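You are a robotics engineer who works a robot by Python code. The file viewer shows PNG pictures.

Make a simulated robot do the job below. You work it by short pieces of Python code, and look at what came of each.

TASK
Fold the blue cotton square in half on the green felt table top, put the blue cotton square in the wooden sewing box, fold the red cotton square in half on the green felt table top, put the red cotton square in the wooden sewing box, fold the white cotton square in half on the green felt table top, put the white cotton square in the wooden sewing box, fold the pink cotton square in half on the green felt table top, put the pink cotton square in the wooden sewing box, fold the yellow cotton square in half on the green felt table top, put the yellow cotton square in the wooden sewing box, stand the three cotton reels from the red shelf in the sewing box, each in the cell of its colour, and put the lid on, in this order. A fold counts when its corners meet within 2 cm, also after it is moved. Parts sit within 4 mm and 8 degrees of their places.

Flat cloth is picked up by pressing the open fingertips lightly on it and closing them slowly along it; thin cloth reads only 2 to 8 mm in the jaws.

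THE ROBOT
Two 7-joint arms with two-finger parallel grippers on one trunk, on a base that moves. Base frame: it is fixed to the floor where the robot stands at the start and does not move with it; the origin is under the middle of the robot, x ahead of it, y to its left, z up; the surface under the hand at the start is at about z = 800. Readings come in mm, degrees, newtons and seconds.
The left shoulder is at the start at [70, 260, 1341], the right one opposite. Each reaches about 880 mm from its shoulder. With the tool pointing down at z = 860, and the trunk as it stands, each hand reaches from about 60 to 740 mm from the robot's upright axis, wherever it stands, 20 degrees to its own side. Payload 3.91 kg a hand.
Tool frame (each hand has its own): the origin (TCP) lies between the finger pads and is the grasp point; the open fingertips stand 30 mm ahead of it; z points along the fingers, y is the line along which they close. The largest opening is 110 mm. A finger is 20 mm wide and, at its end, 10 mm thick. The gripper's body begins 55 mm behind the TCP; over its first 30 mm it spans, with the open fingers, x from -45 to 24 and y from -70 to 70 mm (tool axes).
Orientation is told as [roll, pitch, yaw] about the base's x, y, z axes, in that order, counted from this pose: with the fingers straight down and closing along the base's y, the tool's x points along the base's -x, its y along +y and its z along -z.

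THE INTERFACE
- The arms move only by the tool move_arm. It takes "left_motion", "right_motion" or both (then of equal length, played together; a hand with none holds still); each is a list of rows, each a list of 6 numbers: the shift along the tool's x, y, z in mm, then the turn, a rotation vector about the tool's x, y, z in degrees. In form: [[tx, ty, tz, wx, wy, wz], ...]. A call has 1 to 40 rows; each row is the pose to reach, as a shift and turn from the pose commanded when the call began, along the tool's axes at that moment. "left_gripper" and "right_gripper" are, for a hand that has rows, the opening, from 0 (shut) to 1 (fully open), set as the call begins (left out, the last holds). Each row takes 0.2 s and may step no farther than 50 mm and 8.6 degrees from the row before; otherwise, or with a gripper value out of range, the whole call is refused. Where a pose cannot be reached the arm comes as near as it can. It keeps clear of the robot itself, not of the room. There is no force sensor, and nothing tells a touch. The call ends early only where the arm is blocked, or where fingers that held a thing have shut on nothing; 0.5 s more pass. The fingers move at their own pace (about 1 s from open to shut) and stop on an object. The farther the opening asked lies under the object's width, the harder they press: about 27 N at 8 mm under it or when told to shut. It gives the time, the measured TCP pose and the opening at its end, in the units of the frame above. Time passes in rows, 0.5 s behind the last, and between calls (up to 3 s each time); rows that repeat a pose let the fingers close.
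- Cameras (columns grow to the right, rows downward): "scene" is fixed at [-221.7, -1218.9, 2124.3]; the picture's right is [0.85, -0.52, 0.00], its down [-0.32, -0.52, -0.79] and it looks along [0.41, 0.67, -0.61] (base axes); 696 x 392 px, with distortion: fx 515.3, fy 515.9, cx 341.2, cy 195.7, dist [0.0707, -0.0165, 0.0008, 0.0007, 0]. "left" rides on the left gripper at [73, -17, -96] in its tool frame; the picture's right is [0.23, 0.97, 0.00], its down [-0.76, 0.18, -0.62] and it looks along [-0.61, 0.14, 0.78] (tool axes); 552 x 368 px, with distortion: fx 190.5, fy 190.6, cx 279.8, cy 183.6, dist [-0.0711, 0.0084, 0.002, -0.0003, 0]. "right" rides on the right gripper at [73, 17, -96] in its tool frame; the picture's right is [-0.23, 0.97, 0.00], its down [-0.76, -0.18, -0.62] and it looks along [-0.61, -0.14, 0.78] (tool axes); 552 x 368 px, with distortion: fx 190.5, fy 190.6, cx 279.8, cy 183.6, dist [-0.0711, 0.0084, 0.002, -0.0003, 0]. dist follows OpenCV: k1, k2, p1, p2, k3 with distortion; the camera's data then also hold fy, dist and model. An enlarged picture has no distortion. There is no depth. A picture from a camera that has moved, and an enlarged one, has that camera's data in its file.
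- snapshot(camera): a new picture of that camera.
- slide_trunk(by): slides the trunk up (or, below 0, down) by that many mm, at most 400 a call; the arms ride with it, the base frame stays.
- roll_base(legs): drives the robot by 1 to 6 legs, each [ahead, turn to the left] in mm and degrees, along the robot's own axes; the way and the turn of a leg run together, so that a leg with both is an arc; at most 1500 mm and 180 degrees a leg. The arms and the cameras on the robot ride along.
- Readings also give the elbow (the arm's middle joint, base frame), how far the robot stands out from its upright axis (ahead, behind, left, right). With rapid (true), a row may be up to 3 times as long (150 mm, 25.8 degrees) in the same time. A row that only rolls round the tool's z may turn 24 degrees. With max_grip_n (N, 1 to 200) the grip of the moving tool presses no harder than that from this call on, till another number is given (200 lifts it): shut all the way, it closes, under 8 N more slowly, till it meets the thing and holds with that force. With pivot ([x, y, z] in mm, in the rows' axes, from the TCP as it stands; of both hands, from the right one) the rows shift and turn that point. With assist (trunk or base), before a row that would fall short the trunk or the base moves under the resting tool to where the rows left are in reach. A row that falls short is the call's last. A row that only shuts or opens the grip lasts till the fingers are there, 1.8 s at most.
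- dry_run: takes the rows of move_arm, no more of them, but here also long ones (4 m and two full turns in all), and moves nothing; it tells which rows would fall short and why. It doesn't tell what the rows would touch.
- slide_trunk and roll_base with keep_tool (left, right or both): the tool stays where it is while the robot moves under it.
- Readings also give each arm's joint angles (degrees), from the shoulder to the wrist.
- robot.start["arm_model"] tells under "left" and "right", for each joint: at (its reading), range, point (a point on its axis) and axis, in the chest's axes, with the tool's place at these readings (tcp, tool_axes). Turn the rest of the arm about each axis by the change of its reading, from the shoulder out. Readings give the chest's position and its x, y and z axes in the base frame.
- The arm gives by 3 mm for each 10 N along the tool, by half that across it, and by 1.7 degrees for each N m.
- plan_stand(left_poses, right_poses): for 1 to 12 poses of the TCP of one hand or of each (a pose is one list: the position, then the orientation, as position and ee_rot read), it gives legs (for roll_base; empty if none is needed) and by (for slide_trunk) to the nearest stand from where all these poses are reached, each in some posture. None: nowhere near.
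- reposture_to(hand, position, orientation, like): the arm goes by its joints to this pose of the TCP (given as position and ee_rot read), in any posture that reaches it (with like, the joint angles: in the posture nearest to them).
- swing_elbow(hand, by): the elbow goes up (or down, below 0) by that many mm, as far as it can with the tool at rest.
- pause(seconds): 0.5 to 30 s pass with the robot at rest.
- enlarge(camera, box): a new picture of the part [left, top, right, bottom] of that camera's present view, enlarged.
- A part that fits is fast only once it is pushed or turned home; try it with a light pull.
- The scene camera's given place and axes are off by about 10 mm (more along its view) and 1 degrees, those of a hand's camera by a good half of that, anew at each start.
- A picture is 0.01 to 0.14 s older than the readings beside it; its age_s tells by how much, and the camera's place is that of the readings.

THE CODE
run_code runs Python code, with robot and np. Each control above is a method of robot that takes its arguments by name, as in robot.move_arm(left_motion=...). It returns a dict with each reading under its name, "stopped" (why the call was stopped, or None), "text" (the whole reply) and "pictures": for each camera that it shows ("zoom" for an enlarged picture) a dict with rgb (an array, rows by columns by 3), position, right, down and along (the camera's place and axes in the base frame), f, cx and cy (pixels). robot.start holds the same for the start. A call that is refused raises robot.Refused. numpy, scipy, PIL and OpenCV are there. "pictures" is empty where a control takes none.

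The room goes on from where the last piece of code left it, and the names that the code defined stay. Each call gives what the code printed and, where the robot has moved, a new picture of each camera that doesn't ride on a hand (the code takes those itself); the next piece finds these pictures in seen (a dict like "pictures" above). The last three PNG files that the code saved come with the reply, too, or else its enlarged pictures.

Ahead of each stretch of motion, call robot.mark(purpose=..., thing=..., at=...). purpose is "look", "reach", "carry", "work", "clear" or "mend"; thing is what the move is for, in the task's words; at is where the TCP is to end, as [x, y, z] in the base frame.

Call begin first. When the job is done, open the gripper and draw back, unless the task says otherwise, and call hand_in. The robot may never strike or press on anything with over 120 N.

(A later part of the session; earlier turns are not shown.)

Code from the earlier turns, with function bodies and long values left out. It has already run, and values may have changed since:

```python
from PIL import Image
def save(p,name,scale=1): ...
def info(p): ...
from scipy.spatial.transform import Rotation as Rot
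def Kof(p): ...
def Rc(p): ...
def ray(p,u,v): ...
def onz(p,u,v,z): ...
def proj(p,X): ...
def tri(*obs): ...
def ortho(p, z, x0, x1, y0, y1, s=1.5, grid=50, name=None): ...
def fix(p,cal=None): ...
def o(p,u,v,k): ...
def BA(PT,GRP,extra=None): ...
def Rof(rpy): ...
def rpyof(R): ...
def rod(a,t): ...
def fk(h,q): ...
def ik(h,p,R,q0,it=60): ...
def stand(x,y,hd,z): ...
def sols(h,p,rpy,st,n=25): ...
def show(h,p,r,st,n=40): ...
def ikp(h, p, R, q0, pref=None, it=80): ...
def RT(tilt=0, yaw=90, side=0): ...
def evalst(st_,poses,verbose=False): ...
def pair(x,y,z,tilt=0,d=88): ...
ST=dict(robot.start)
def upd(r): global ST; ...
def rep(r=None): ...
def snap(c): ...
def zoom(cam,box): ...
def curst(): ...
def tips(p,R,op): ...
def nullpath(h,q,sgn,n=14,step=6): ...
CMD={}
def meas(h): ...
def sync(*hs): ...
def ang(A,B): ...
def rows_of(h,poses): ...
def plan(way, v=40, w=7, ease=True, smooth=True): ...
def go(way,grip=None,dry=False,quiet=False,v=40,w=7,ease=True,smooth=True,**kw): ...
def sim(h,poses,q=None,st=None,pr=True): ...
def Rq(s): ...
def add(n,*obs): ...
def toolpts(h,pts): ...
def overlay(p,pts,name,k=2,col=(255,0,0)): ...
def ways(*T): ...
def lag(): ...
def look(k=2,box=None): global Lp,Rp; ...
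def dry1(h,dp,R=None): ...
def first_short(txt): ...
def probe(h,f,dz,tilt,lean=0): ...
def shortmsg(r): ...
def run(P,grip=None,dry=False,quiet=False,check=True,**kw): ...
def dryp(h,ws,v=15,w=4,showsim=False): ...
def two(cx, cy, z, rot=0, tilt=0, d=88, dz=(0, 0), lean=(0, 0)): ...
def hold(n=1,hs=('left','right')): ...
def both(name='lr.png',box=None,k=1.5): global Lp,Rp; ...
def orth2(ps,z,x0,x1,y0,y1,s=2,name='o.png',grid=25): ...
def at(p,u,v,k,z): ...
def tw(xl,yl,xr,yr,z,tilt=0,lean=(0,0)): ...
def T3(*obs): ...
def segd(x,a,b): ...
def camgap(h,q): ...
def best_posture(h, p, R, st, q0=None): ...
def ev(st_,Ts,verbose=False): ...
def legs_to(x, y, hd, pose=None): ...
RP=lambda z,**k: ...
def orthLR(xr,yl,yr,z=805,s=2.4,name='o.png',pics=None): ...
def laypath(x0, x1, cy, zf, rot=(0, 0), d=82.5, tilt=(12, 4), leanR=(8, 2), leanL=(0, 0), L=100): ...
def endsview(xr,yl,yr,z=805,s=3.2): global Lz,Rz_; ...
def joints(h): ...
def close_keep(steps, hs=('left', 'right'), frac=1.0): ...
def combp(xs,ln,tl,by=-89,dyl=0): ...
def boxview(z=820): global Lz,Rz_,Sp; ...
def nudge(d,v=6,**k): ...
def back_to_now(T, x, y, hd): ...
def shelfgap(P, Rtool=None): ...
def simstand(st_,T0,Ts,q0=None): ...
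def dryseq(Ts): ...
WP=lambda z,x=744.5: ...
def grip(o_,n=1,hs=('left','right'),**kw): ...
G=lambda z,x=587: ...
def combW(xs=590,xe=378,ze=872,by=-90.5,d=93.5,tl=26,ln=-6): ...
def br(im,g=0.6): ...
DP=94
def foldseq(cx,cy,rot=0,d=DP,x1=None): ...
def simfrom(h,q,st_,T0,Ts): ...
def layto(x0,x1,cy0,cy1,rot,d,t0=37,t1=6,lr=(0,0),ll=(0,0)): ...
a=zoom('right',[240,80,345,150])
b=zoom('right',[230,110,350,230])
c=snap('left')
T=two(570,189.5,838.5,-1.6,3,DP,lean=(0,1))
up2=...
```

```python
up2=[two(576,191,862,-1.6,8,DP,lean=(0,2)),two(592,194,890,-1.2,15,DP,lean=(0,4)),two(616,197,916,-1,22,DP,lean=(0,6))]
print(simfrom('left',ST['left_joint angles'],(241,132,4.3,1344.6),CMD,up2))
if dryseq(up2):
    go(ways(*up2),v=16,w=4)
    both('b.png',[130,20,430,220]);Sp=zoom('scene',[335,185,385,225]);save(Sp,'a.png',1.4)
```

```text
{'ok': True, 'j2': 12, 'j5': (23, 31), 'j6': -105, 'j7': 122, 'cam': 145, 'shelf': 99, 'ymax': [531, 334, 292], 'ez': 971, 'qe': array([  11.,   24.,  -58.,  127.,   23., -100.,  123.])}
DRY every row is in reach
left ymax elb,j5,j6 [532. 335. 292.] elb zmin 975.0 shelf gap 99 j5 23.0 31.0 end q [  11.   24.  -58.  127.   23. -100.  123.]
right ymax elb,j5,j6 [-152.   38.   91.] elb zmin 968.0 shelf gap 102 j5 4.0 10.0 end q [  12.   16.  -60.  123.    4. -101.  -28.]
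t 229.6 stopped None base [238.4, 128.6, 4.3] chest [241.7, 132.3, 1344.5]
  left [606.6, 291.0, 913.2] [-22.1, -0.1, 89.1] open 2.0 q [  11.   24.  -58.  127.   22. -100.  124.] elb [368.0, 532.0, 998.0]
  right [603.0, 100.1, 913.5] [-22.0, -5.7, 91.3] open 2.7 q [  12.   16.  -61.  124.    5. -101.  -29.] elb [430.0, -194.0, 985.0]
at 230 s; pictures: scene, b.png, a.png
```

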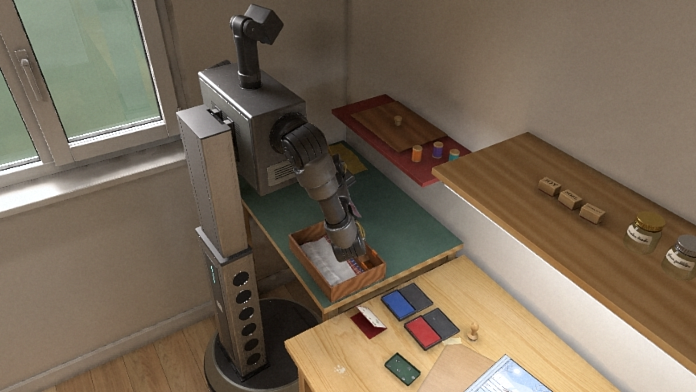

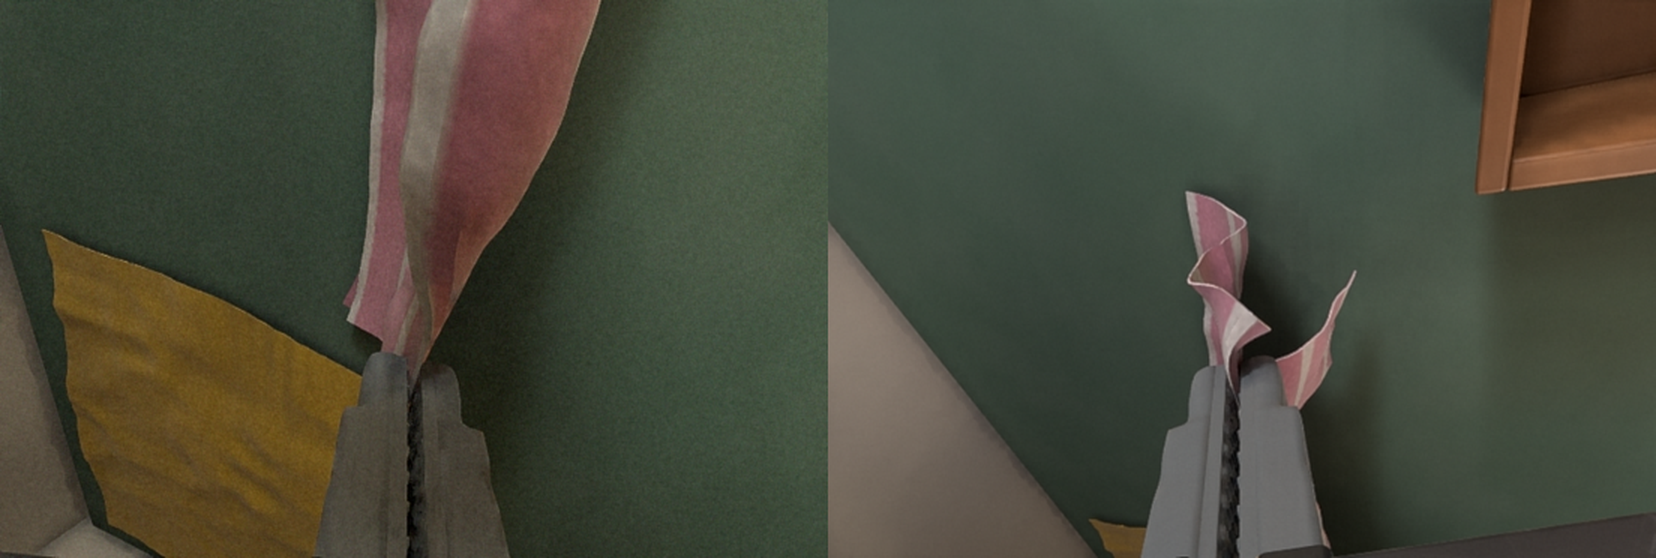

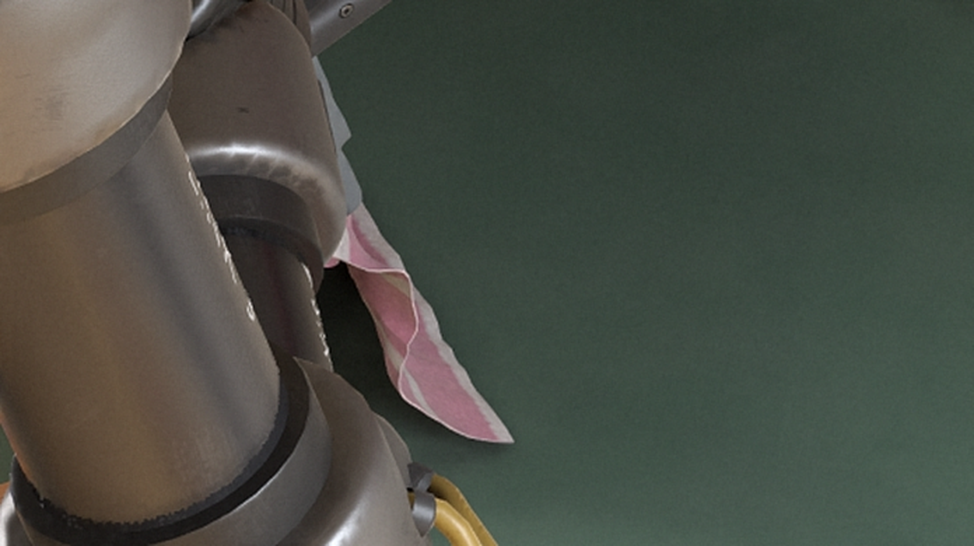

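```python
def layA(x0,x1,cy,rot,d,L=103,t0=36,t1=5,lr=(-4,0),ll=(3,0)):
    D=x0-x1
    pts=[(0,L+16),(12,L+2),(34,L-4),(58,L-9),(82,L-20),(108,L-41),(134,L-65),(D-16,17),(D,9)]
    f=lambda a,s:a[0]+(a[1]-a[0])*s
    return [two(x0-dx,cy,831+hh,rot,f((t0,t1),(dx/D)**1.2),d,lean=(f(ll,dx/D),f(lr,dx/D))) for dx,hh in pts]
LA=layA(738,560,197,-0.8,DP)
mid=two(670,197,945,-1,30,DP,lean=(1,1))
import itertools
for dx,hd,z in [(0,4.3,1345),(0,-4,1345),(0,-10,1345),(0,-15,1345),(-25,-4,1345),(-25,-10,1345),(0,-4,1375),(0,-10,1375),(-25,-10,1375)]:
    st_=(241+dx,131,hd,z);a=simstand(st_,mid,LA)
    print(st_,{h:(a[h]['ok'],a[h]['j2'],a[h]['j5'],a[h]['j6'],a[h]['j7'],'cam',a[h]['cam'],'sh',a[h]['shelf'],a[h]['ymax'][0]) for h in a})
```

```text
(241, 131, 4.3, 1345) {'left': (True, 8, (-2, 5), -102, 140, 'cam', 154, 'sh', 33, 515), 'right': (True, 7, (-3, 7), -106, 40, 'cam', 73, 'sh', 35, -144)}
(241, 131, -4, 1345) {'left': (True, 11, (-5, 10), -101, 147, 'cam', 155, 'sh', 33, 533), 'right': (True, 2, (-1, 3), -103, 43, 'cam', 78, 'sh', 35, -126)}
(241, 131, -10, 1345) {'left': (True, 14, (-7, 13), -100, 152, 'cam', 157, 'sh', 33, 543), 'right': (True, -1, (0, 1), -103, 45, 'cam', 82, 'sh', 35, -113)}
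(241, 131, -15, 1345) {'left': (True, 15, (-10, 16), -99, 157, 'cam', 158, 'sh', 33, 550), 'right': (True, -4, (0, 0), -102, 47, 'cam', 85, 'sh', 35, -103)}
(216, 131, -4, 1345) {'left': (True, 8, (-2, 7), -102, 140, 'cam', 154, 'sh', 33, 516), 'right': (True, 0, (0, 1), -103, 45, 'cam', 82, 'sh', 35, -113)}
(216, 131, -10, 1345) {'left': (True, 10, (-4, 9), -101, 145, 'cam', 154, 'sh', 33, 526), 'right': (True, -3, (0, 0), -102, 47, 'cam', 86, 'sh', 35, -102)}
(241, 131, -4, 1375) {'left': (True, 9, (-2, 5), -95, 153, 'cam', 161, 'sh', 33, 551), 'right': (True, 2, (-1, 0), -98, 41, 'cam', 84, 'sh', 35, -126)}
(241, 131, -10, 1375) {'left': (True, 11, (-4, 11), -94, 161, 'cam', 161, 'sh', 33, 565), 'right': (True, -1, (-2, 0), -97, 42, 'cam', 87, 'sh', 35, -114)}
(216, 131, -10, 1375) {'left': (True, 7, (-1, 5), -95, 151, 'cam', 159, 'sh', 33, 546), 'right': (True, -3, (-3, 1), -96, 45, 'cam', 91, 'sh', 35, -103)}
at 230 s; pictures: none, as the robot has not moved
```

```python
keep={h:CMD[h] for h in CMD}
r=upd(robot.roll_base(legs=[[-35,-12]],keep_tool='both'));print(r['stopped']);rep();sync()
stn=(*ST['chest position'][:2],ST['robot x, y, heading'][2],ST['chest position'][2])
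LA=layA(738,560,197,-0.8,DP)
upA=[two(655,197,946,-1,30,DP,lean=(2,-1)),two(738,197,954,-0.8,36,DP,lean=(3,-4))]
for h in ('left','right'): print(simfrom(h,ST[h+'_joint angles'],stn,CMD,upA+LA[1:]))
print(dryseq(upA+LA[1:]))
```

```text
None
t 232.5 stopped None base [206.3, 132.8, -7.7] chest [206.5, 132.2, 1344.6]
  left [604.9, 293.3, 912.9] [-21.8, 0.0, 89.3] open 2.0 q [   6.   32.  -52.  130.   30. -100.  124.] elb [388.0, 550.0, 1014.0]
  right [603.6, 102.1, 913.3] [-22.1, -5.5, 91.6] open 2.7 q [ 14.   3. -56. 111.   4. -97. -45.] elb [349.0, -143.0, 981.0]
{'ok': True, 'j2': 18, 'j5': (20, 35), 'j6': -103, 'j7': 136, 'cam': 148, 'shelf': 32, 'ymax': [560, 342, 294], 'ez': 978, 'qe': array([  -5.,   18.,  -37.,  120.,   36., -103.,  102.])}
{'ok': True, 'j2': -2, 'j5': (0, 3), 'j6': -102, 'j7': 48, 'cam': 82, 'shelf': 31, 'ymax': [-102, 54, 119], 'ez': 973, 'qe': array([   7.,   -3.,  -50.,   99.,    2., -102.,  -49.])}
DRY every row is in reach
left ymax elb,j5,j6 [561. 343. 291.] elb zmin 979.0 shelf gap 32 j5 21.0 36.0 end q [  -5.   18.  -37.  120.   36. -103.  102.]
right ymax elb,j5,j6 [-103.   54.  120.] elb zmin 973.0 shelf gap 31 j5 1.0 3.0 end q [   7.   -3.  -50.   99.    2. -102.  -49.]
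True
at 232 s; pictures: scene
```

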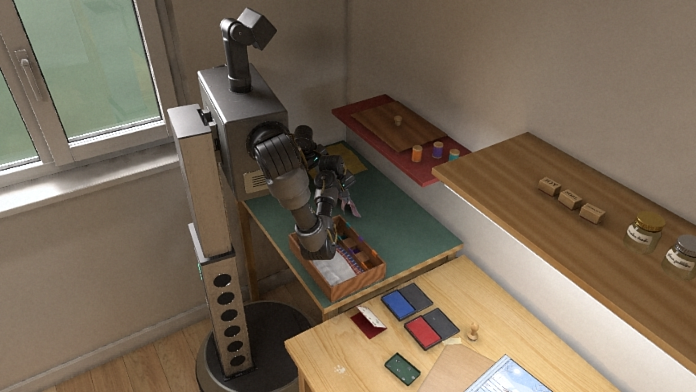

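```python
q=np.array(ST['left_joint angles'],float);c,Rs=curst();t0,R0_,_,_=fk('left',q)
for i in range(14):
    t,Rt,P,A=fk('left',q);J=np.vstack([np.cross(A,t-P).T/300,A.T]);v=np.linalg.svd(J)[2][-1];v=-v*np.sign(v[4])
    q=q+5*v
    for _ in range(2):
        t,Rt,P,A=fk('left',q);J=np.vstack([np.cross(A,t-P).T/300,A.T]);q=q+np.degrees(np.linalg.pinv(J)@np.r_[(t0-t)/300,Rot.from_matrix(R0_@Rt.T).as_rotvec()])
    if i%2: print(q.round(0),(fk('left',q)[2]@Rs.T+c)[3].round(0), simfrom('left',q,stn,CMD,upA+LA[1:])['ymax'])
```

```text
[  3.  29. -45. 130.  24. -99. 125.] [ 370.  538. 1005.] [551, 343, 294]
[ -0.  26. -39. 130.  17. -99. 125.] [352. 524. 996.] [540, 343, 294]
[ -3.  23. -33. 130.  10. -99. 126.] [334. 508. 988.] [527, 344, 294]
[ -5.  19. -28. 130.   3. -99. 126.] [318. 490. 981.] [511, 344, 294]
[ -7.  15. -22. 130.  -4. -99. 127.] [304. 469. 976.] [501, 346, 294]
[ -9.  11. -17. 130. -11. -99. 127.] [292. 447. 971.] [490, 349, 294]
[-10.   7. -12. 130. -18. -99. 128.] [281. 422. 969.] [478, 351, 294]
at 232 s; pictures: none, as the robot has not moved
```

```python
r=upd(robot.swing_elbow(hand='left',by=-30));rep();sync()
print(simfrom('left',ST['left_joint angles'],stn,CMD,upA+LA[1:]))
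if ST['left_elbow'][1]<530:
    go(ways(*upA),v=20,w=4)
    both('b.png',[150,20,420,200]);Sp=zoom('scene',[350,170,410,220]);save(Sp,'a.png',1.4)
```

```text
t 233.5 stopped None base [206.3, 132.8, -7.7] chest [205.6, 133.1, 1344.7]
  left [604.4, 294.3, 913.1] [-21.8, 0.0, 89.4] open 2.0 q [ -3.  22. -33. 130.  10. -99. 126.] elb [333.0, 509.0, 988.0]
  right [602.9, 102.9, 913.5] [-22.1, -5.4, 91.6] open 2.7 q [ 14.   3. -56. 111.   4. -97. -45.] elb [349.0, -143.0, 981.0]
{'ok': True, 'j2': 9, 'j5': (0, 11), 'j6': -102, 'j7': 139, 'cam': 153, 'shelf': 32, 'ymax': [526, 344, 295], 'ez': 971, 'qe': array([ -11.,   10.,  -22.,  120.,   11., -102.,  109.])}
t 235.9 stopped None base [206.3, 132.8, -7.7] chest [205.9, 133.3, 1344.7]
  left [721.8, 290.0, 948.3] [-36.1, -2.4, 90.8] open 2.0 q [ 12.  26. -36. 121.   0. -91. 139.] elb [427.0, 516.0, 1010.0]
  right [719.3, 105.6, 948.5] [-36.1, 3.2, 87.1] open 2.3 q [ 35.   2. -68.  96.   0. -93. -28.] elb [469.0, -152.0, 1041.0]
at 236 s; pictures: scene, b.png, a.png
```

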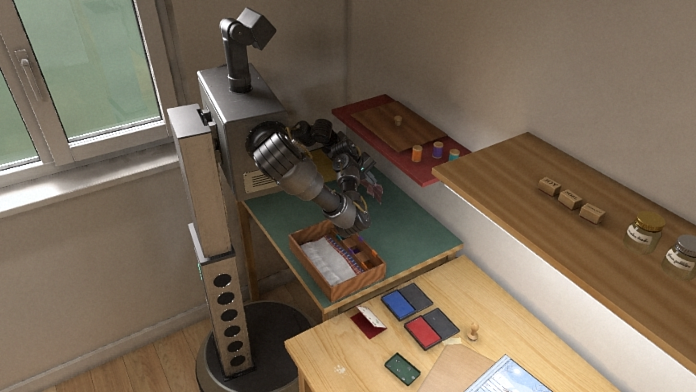

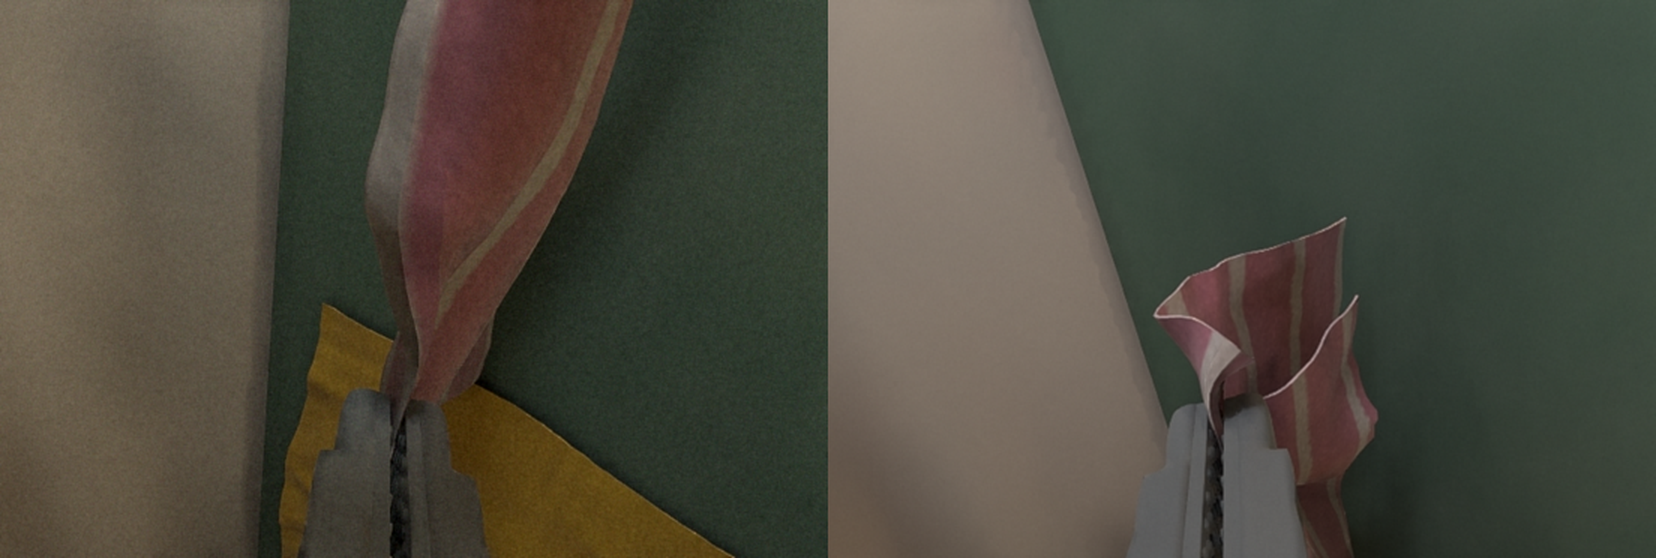

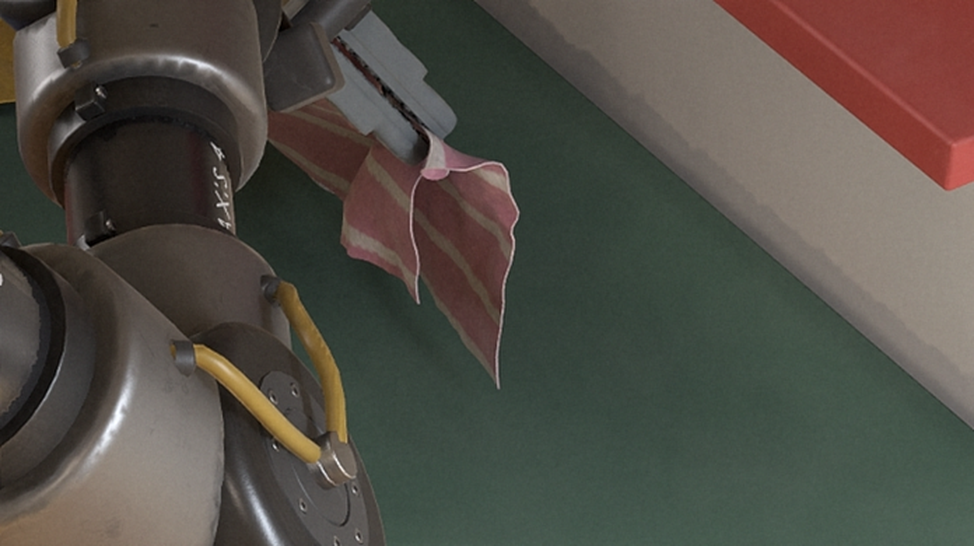

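```python
rep()
print('far corner',T3(o(Rp,1346-828,217,1.5),o(Sp,498,388,1.4)))
print('near corner',T3(o(Rp,1357-828,296,1.5),o(Sp,419,303,1.4)))
print('bulge',T3(o(Rp,1377-828,420,1.5),o(Sp,343,245,1.4)))
print('crease end',T3(o(Rp,1239-828,352,1.5),o(Sp,440,172,1.4)))
print('far loop',T3(o(Rp,1155-828,316,1.5),o(Sp,503,165,1.4)))
print({h:(CMD[h][0]+30*CMD[h][1][:,2]).round(1) for h in CMD})
a=zoom('right',[230,70,350,190]);b=zoom('left',[240,60,380,200]);s_=zoom('scene',[362,172,392,202])
Image.fromarray(np.hstack([np.array(Image.fromarray(br(x['rgb'],.6)).resize((560,560),Image.LANCZOS)) for x in (b,a,s_)])).save('b.png')
```

```text
t 235.9 stopped None base [206.3, 132.8, -7.7] chest [205.9, 133.3, 1344.7]
  left [721.8, 290.0, 948.3] [-36.1, -2.4, 90.8] open 2.0 q [ 12.  26. -36. 121.   0. -91. 139.] elb [427.0, 516.0, 1010.0]
  right [719.3, 105.6, 948.5] [-36.1, 3.2, 87.1] open 2.3 q [ 35.   2. -68.  96.   0. -93. -28.] elb [469.0, -152.0, 1041.0]
far corner (array([750.2,  70.7, 822.8]), [3.0, 3.0])
near corner (array([726.9,  87.6, 861.7]), [1.2, 1.2])
bulge (array([722.5, 129.8, 862.7]), [0.7, 0.7])
crease end (array([729. ,  82. , 922.1]), [1.9, 1.9])
far loop (array([749.7,  71.5, 924.7]), [0.8, 0.8])
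{'left': array([739.3, 291. , 924. ]), 'right': array([736.7, 103. , 924. ])}
at 236 s; pictures: b.png
```

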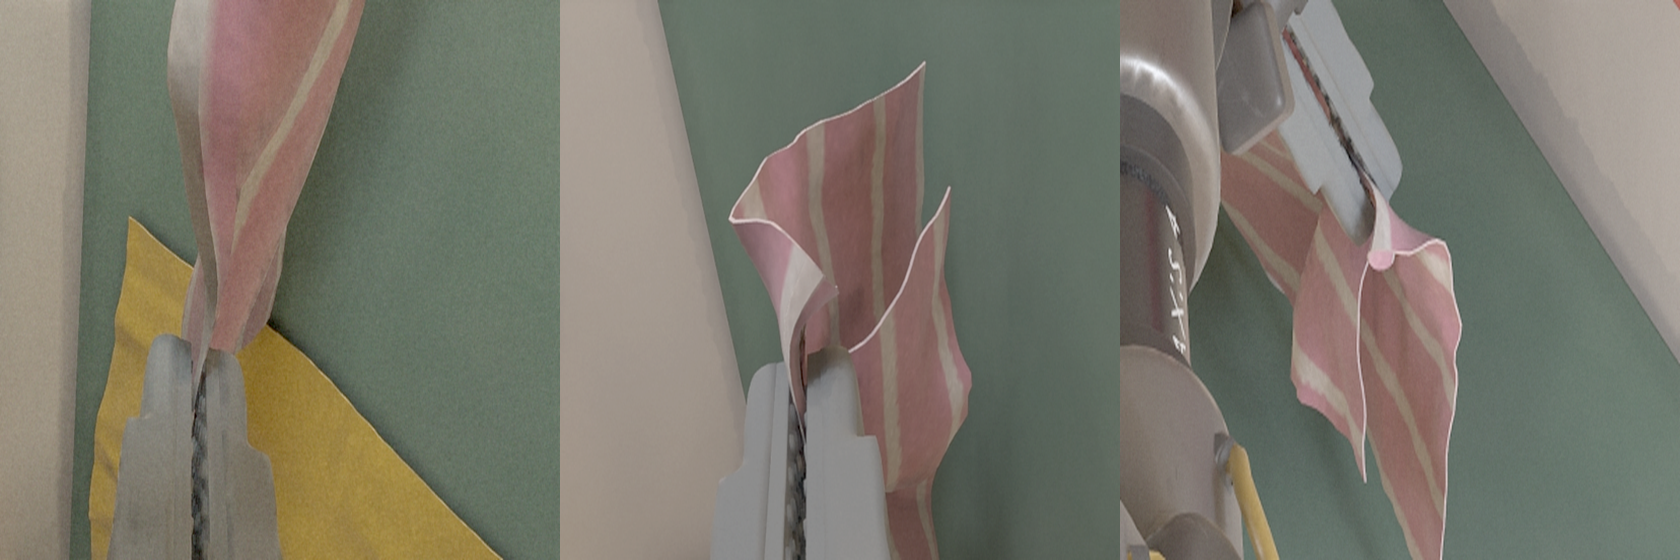

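```python
def layB(x0,x1,cy,rot,d,L=100,t0=26,t1=7,lr=(0,0),ll=(0,0)):
    D=x1-x0
    pts=[(0,L+14),(10,L+1),(32,L-6),(56,L-16),(82,L-36),(108,L-60),(D-15,17),(D,9)]
    f=lambda a,s:a[0]+(a[1]-a[0])*s
    return [two(x0+dx,cy,831+hh,rot,f((t0,t1),dx/D),d,lean=(f(ll,dx/D),f(lr,dx/D))) for dx,hh in pts]
stn=(*ST['chest position'][:2],ST['robot x, y, heading'][2],ST['chest position'][2])
for x0,x1,t0,t1 in [(592,740,26,7),(592,740,22,7),(585,733,22,5)]:
    LB=[two(665,195,950,-0.8,31,DP,lean=(2,-1))]+layB(x0,x1,192,-0.8,DP,t0=t0,t1=t1,lr=(1,0))
    for h in ('left','right'): print(simfrom(h,ST[h+'_joint angles'],stn,CMD,LB))
    run(plan(ways(*LB),18,5),dry=True)
```

```text
{'ok': True, 'j2': 2, 'j5': (0, 20), 'j6': -102, 'j7': 143, 'cam': 146, 'shelf': 26, 'ymax': [538, 348, 287], 'ez': 973, 'qe': array([ 13.,   2., -14.,  92.,  19., -98.,  91.])}
{'ok': False, 'j2': -8, 'j5': (-75, 4), 'j6': -105, 'j7': 56, 'cam': 75, 'shelf': -7, 'ymax': [-79, 56, 120], 'ez': 990, 'qe': array([ 53.,  -8., -67.,  47., -72., -49.,  30.])}
DRY: right hand would fall short: row 6, 7, 8, 9, 16, 17, 18, 19, 20 (row 6: the arm would meet the robot's body; short by 12.0 mm and 1.0 degrees; another posture of the arm reaches the last pose; with assist the robot looks for a place from which the rows are in reach)
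{'ok': True, 'j2': 2, 'j5': (0, 20), 'j6': -105, 'j7': 139, 'cam': 145, 'shelf': 26, 'ymax': [525, 342, 287], 'ez': 973, 'qe': array([ 13.,   2., -14.,  92.,  19., -98.,  91.])}
{'ok': False, 'j2': -8, 'j5': (-71, 19), 'j6': -107, 'j7': 69, 'cam': 75, 'shelf': -7, 'ymax': [-77, 71, 120], 'ez': 988, 'qe': array([ 53.,  -8., -66.,  47., -72., -49.,  30.])}
DRY: right hand would fall short: row 6, 7, 8, 9, 16, 17, 18, 19, 20 (row 6: the arm would meet the robot's body; short by 10.0 mm and 1.0 degrees; another posture of the arm reaches the last pose; with assist the robot looks for a place from which the rows are in reach)
{'ok': True, 'j2': 2, 'j5': (0, 21), 'j6': -106, 'j7': 139, 'cam': 143, 'shelf': 26, 'ymax': [525, 342, 287], 'ez': 973, 'qe': array([  13.,    2.,  -14.,   92.,   21., -100.,   90.])}
{'ok': False, 'j2': -8, 'j5': (-73, 21), 'j6': -107, 'j7': 70, 'cam': 75, 'shelf': -21, 'ymax': [-76, 73, 120], 'ez': 987, 'qe': array([ 57.,  -8., -76.,  47., -73., -39.,  38.])}
DRY: right hand would fall short: row 6, 7, 8, 9, 16, 17, 18, 19, 20, 21 (row 6: the arm would meet the robot's body; short by 7.0 mm and 1.0 degrees; another posture of the arm reaches the last pose; with assist the robot looks for a place from which the rows are in reach)
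at 236 s; pictures: scene
```

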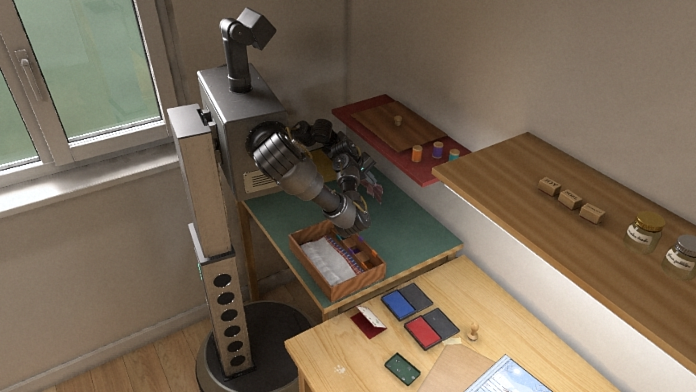

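```python
for cy,x0,x1,t0,t1,lr in [(120,592,736,24,7,0),(90,592,736,24,7,0),(70,590,732,24,6,0),(90,590,728,24,6,2)]:
    LB=[two(670,(197+cy)/2,952,-0.8,31,DP,lean=(2,-1))]+layB(x0,x1,cy,-0.8,DP,t0=t0,t1=t1,lr=(lr,0))
    print(cy)
    for h in ('left','right'): print(simfrom(h,ST[h+'_joint angles'],stn,CMD,LB))
    run(plan(ways(*LB),18,5),dry=True)
```

```text
120
{'ok': True, 'j2': 0, 'j5': (-3, 9), 'j6': -108, 'j7': 151, 'cam': 157, 'shelf': 26, 'ymax': [516, 340, 281], 'ez': 976, 'qe': array([ 15.,  -1., -20.,  89.,   9., -97., 108.])}
{'ok': True, 'j2': -8, 'j5': (-43, 7), 'j6': -105, 'j7': 71, 'cam': 81, 'shelf': 28, 'ymax': [-91, 52, 120], 'ez': 981, 'qe': array([ 26.,  -8., -20.,  70., -44., -91., -32.])}
DRY: every row is in reach
90
{'ok': True, 'j2': -2, 'j5': (-4, 5), 'j6': -110, 'j7': 156, 'cam': 159, 'shelf': 26, 'ymax': [516, 340, 281], 'ez': 977, 'qe': array([ 17.,  -3., -22.,  86.,   5., -96., 114.])}
{'ok': True, 'j2': -7, 'j5': (0, 9), 'j6': -104, 'j7': 78, 'cam': 86, 'shelf': 28, 'ymax': [-93, 52, 120], 'ez': 978, 'qe': array([ 22.,  -8., -25.,  77.,   8., -93., -78.])}
DRY: every row is in reach
70
{'ok': True, 'j2': -4, 'j5': (-5, 4), 'j6': -110, 'j7': 158, 'cam': 160, 'shelf': 26, 'ymax': [516, 340, 281], 'ez': 979, 'qe': array([ 18.,  -4., -24.,  84.,   3., -97., 118.])}
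{'ok': True, 'j2': -6, 'j5': (0, 11), 'j6': -103, 'j7': 82, 'cam': 88, 'shelf': 28, 'ymax': [-99, 52, 120], 'ez': 976, 'qe': array([ 21.,  -7., -23.,  78.,  10., -94., -82.])}
DRY: every row is in reach
90
{'ok': True, 'j2': -2, 'j5': (-4, 6), 'j6': -110, 'j7': 156, 'cam': 158, 'shelf': 26, 'ymax': [516, 340, 281], 'ez': 977, 'qe': array([ 16.,  -3., -23.,  87.,   6., -98., 114.])}
{'ok': True, 'j2': -7, 'j5': (0, 10), 'j6': -103, 'j7': 79, 'cam': 87, 'shelf': 28, 'ymax': [-93, 52, 120], 'ez': 976, 'qe': array([ 21.,  -7., -26.,  78.,   9., -94., -79.])}
DRY: every row is in reach
at 236 s; pictures: scene
```

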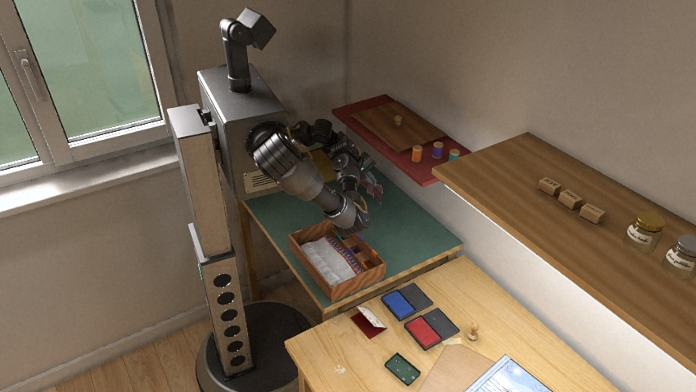

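```python
robot.mark(purpose='mend',thing='pink cotton square',at=[730,164,840])
LB=[two(670,133,952,-0.8,31,DP,lean=(2,-1))]+layB(590,732,70,-0.8,DP,t0=24,t1=6,lr=(0,0))
go(ways(*LB),v=18,w=5)
Lz=zoom('left',[170,20,470,230]);Rz_=zoom('right',[190,20,490,230])
Image.fromarray(np.hstack([br(Lz['rgb'],.7),br(Rz_['rgb'],.7)])).resize((1656,580),Image.LANCZOS).save('b.png')
orthLR((590,770),(110,220),(-80,40),806,3.2,pics=[(Lz,Rz_)]);Sp=zoom('scene',[345,195,405,245]);save(Sp,'a.png',1.4)
```

```text
t 241.2 stopped None base [206.2, 132.8, -7.7] chest [205.3, 133.1, 1344.8]
  left [729.5, 163.5, 840.4] [-6.0, 0.1, 89.0] open 2.0 q [ 18.  -4. -24.  84.   4. -97. 117.] elb [445.0, 323.0, 995.0]
  right [727.0, -23.6, 840.5] [-6.2, -0.2, 89.4] open 2.7 q [ 21.  -7. -23.  78.   9. -94. -82.] elb [407.0, -100.1, 1005.0]
at 241 s; pictures: scene, b.png, o.png, a.png
```

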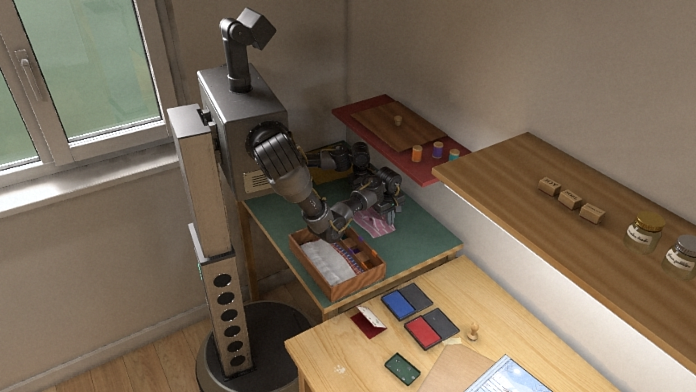

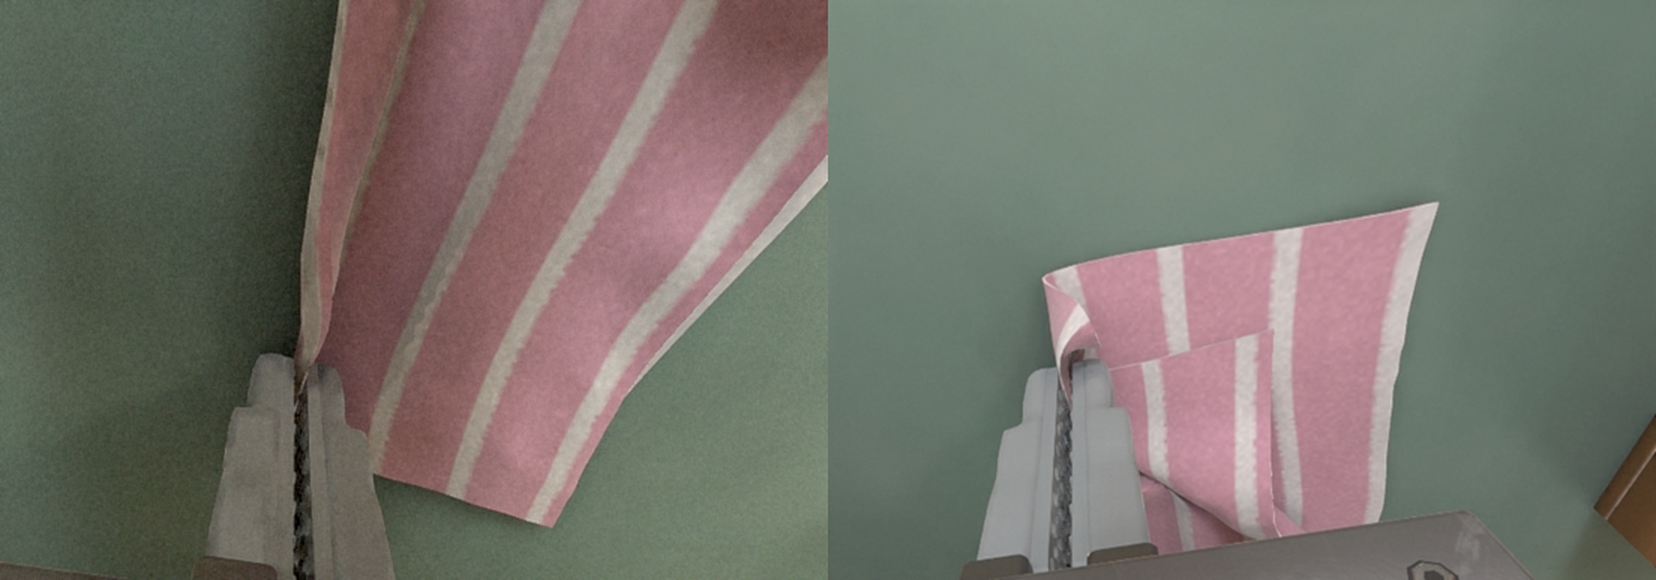

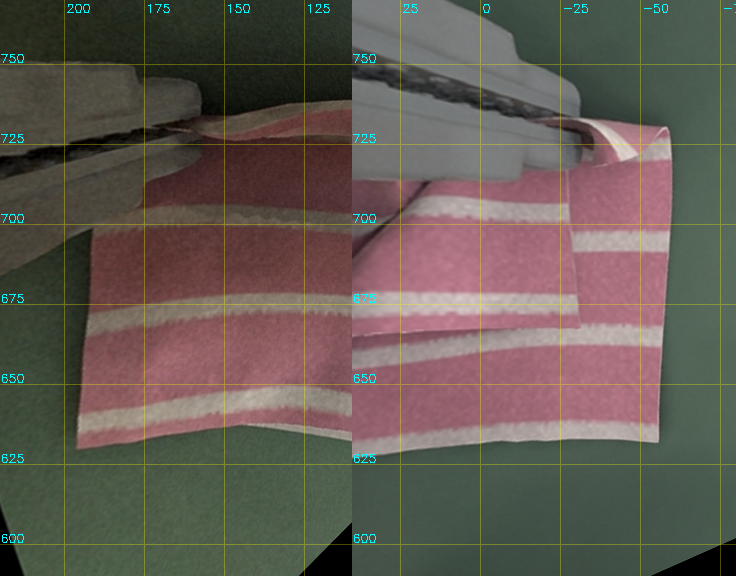

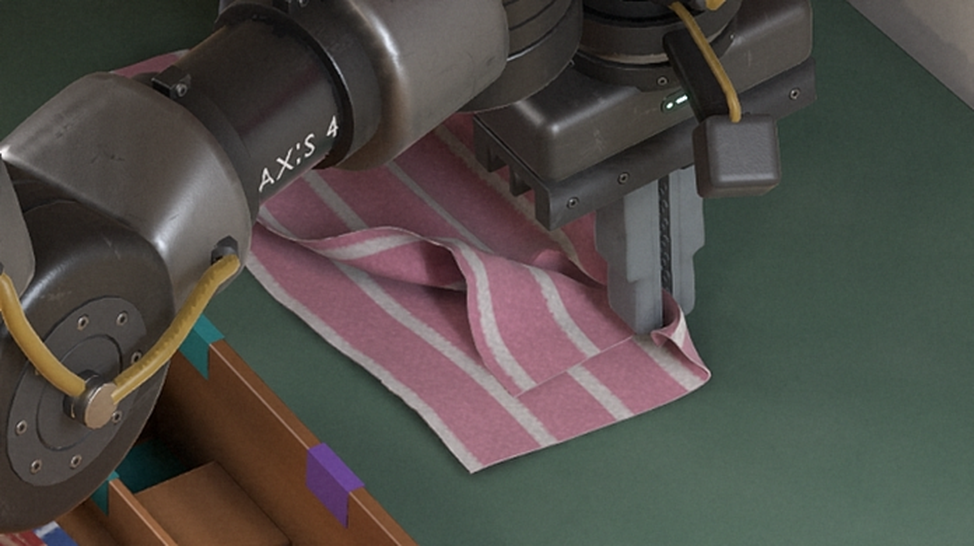

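```python
grip(20,2,hs=('right',))
def one(x,y,z,tilt=0,rot=0,lean=0):
    R=Rot.from_euler('z',rot,degrees=True).as_matrix()@RT(tilt,90,lean);return (np.array([x,y,z-30.])-30*R[:,2],R)
go({'right':[one(729,-24,862,6,-0.8),one(700,-22,866,5,-0.8)]},v=14,w=4)
def rv(z=806,xr=(590,770),yr=(-80,60)):
    global Rz_,Sp
    Rz_=zoom('right',[160,20,460,230]);orth2([Rz_],z,*xr,*yr,3.2);Sp=zoom('scene',[345,195,405,245]);save(Sp,'a.png',1.4)
rv()
```

```text
t 243.7 stopped None base [206.3, 132.8, -7.7] chest [206.0, 133.1, 1344.8]
  left [730.2, 163.7, 840.0] [-6.0, 0.1, 89.0] open 2.0 q [ 18.  -4. -24.  84.   4. -97. 117.] elb [445.0, 323.0, 995.0]
  right [697.9, -21.4, 866.3] [-5.2, -0.2, 89.4] open 19.9 q [  18.   -5.  -25.   88.    9. -102.  -80.] elb [388.0, -108.0, 996.0]
at 244 s; pictures: scene, o.png, a.png
```

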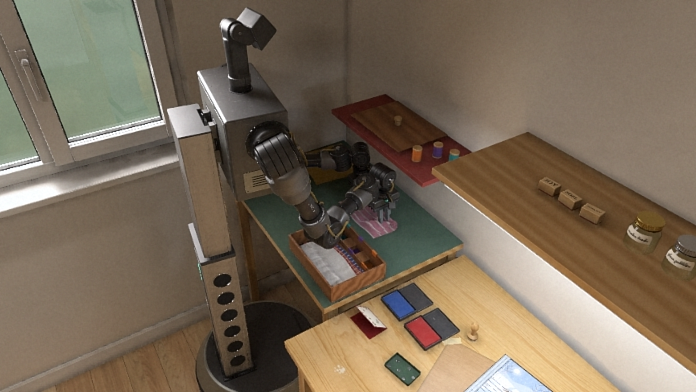

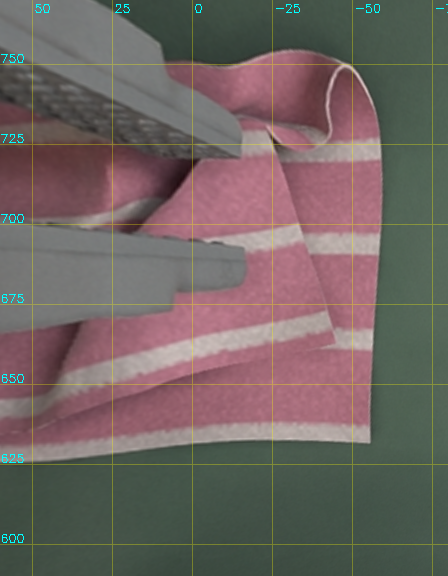

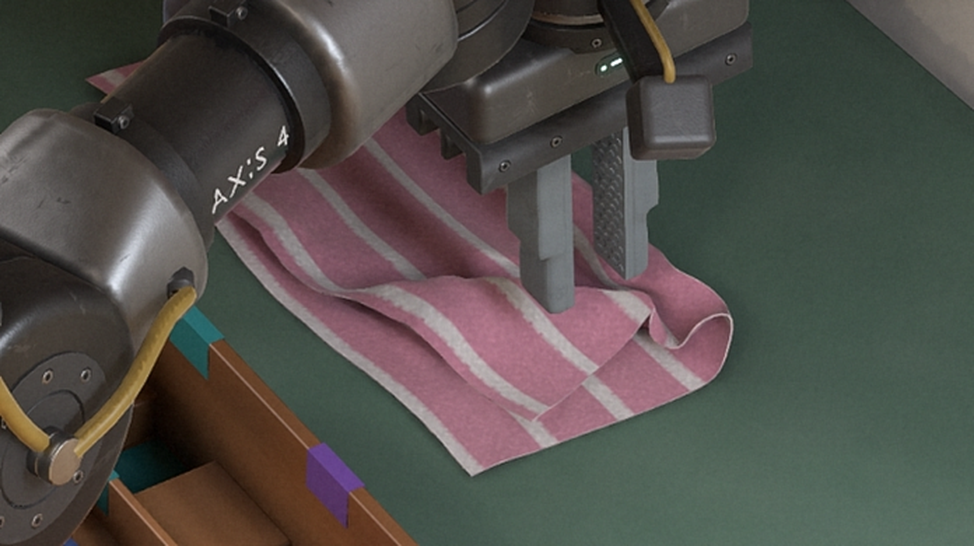

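```python
go({'right':[one(690,-27,846,5,-0.8),one(689,-27,830,5,-0.8)]},v=10,w=4,quiet=True);print(lag())
go({'right':[one(659,-37,830,5,-0.8)]},v=7,w=4,quiet=True);print(lag())
rv()
```

```text
{'left': [-0.8, -0.2, 0.7, 2.0], 'right': [-0.2, 0.4, 3.1, 19.9]}
{'left': [-0.3, -0.2, 0.2, 2.0], 'right': [2.3, 0.9, 3.3, 19.1]}
at 247 s; pictures: scene, o.png, a.png
```

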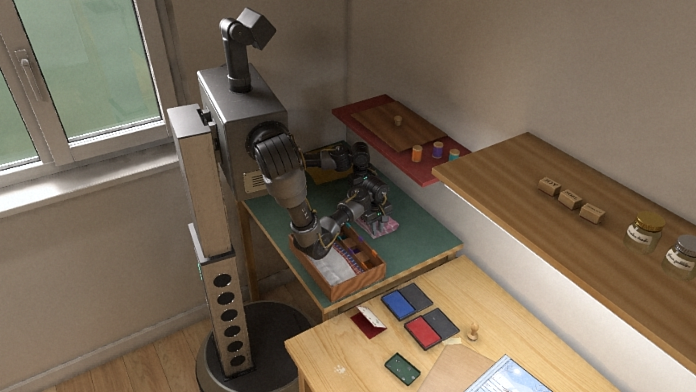

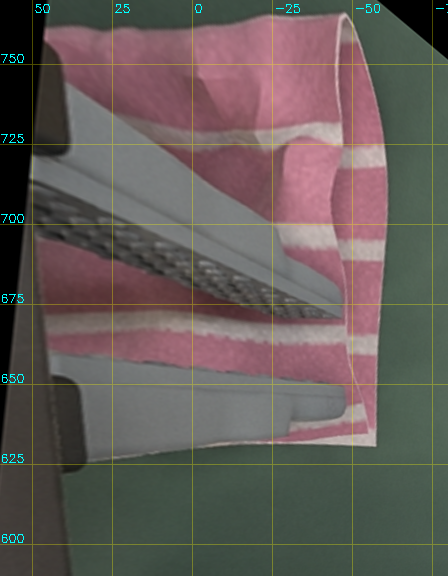

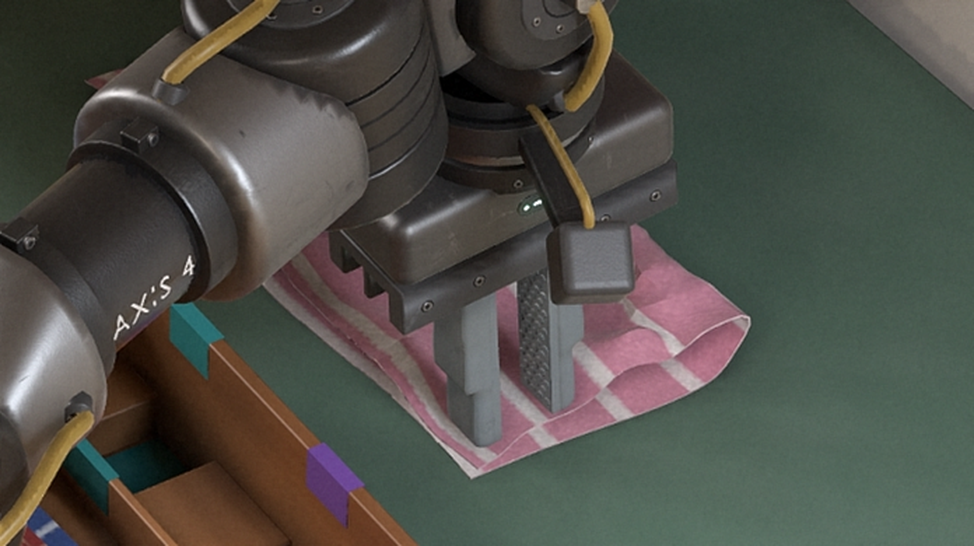

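```python
robot.mark(purpose='clear',thing='pink cotton square',at=[730,164,866])
go({'right':[one(659,-37,848,5,-0.8),one(680,-32,864,6,-0.8)]},v=14,w=4,quiet=True)
grip(24,2,hs=('left',))
go({'left':[one(732,164,866,7,-0.8)],'right':[one(730,-25,868,8,-0.8)]},grip={'right':34},v=16,w=4)
Lz=zoom('left',[170,20,470,230]);Rz_=zoom('right',[190,20,490,230])
Image.fromarray(np.hstack([br(Lz['rgb'],.7),br(Rz_['rgb'],.7)])).resize((1656,580),Image.LANCZOS).save('b.png')
orthLR((590,780),(110,220),(-80,40),806,3.2,pics=[(Lz,Rz_)]);Sp=zoom('scene',[345,195,405,245]);save(Sp,'a.png',1.4)
```

```text
t 250.5 stopped None base [206.3, 132.8, -7.7] chest [205.8, 133.2, 1344.8]
  left [728.0, 163.9, 865.7] [-7.1, 0.2, 89.0] open 24.2 q [  18.   -4.  -25.   89.    4. -101.  117.] elb [446.0, 327.0, 995.0]
  right [726.0, -24.8, 867.8] [-7.8, 0.1, 89.0] open 33.9 q [ 21.  -6. -24.  84.   7. -98. -79.] elb [405.0, -106.0, 1004.0]
at 250 s; pictures: scene, b.png, o.png, a.png
```

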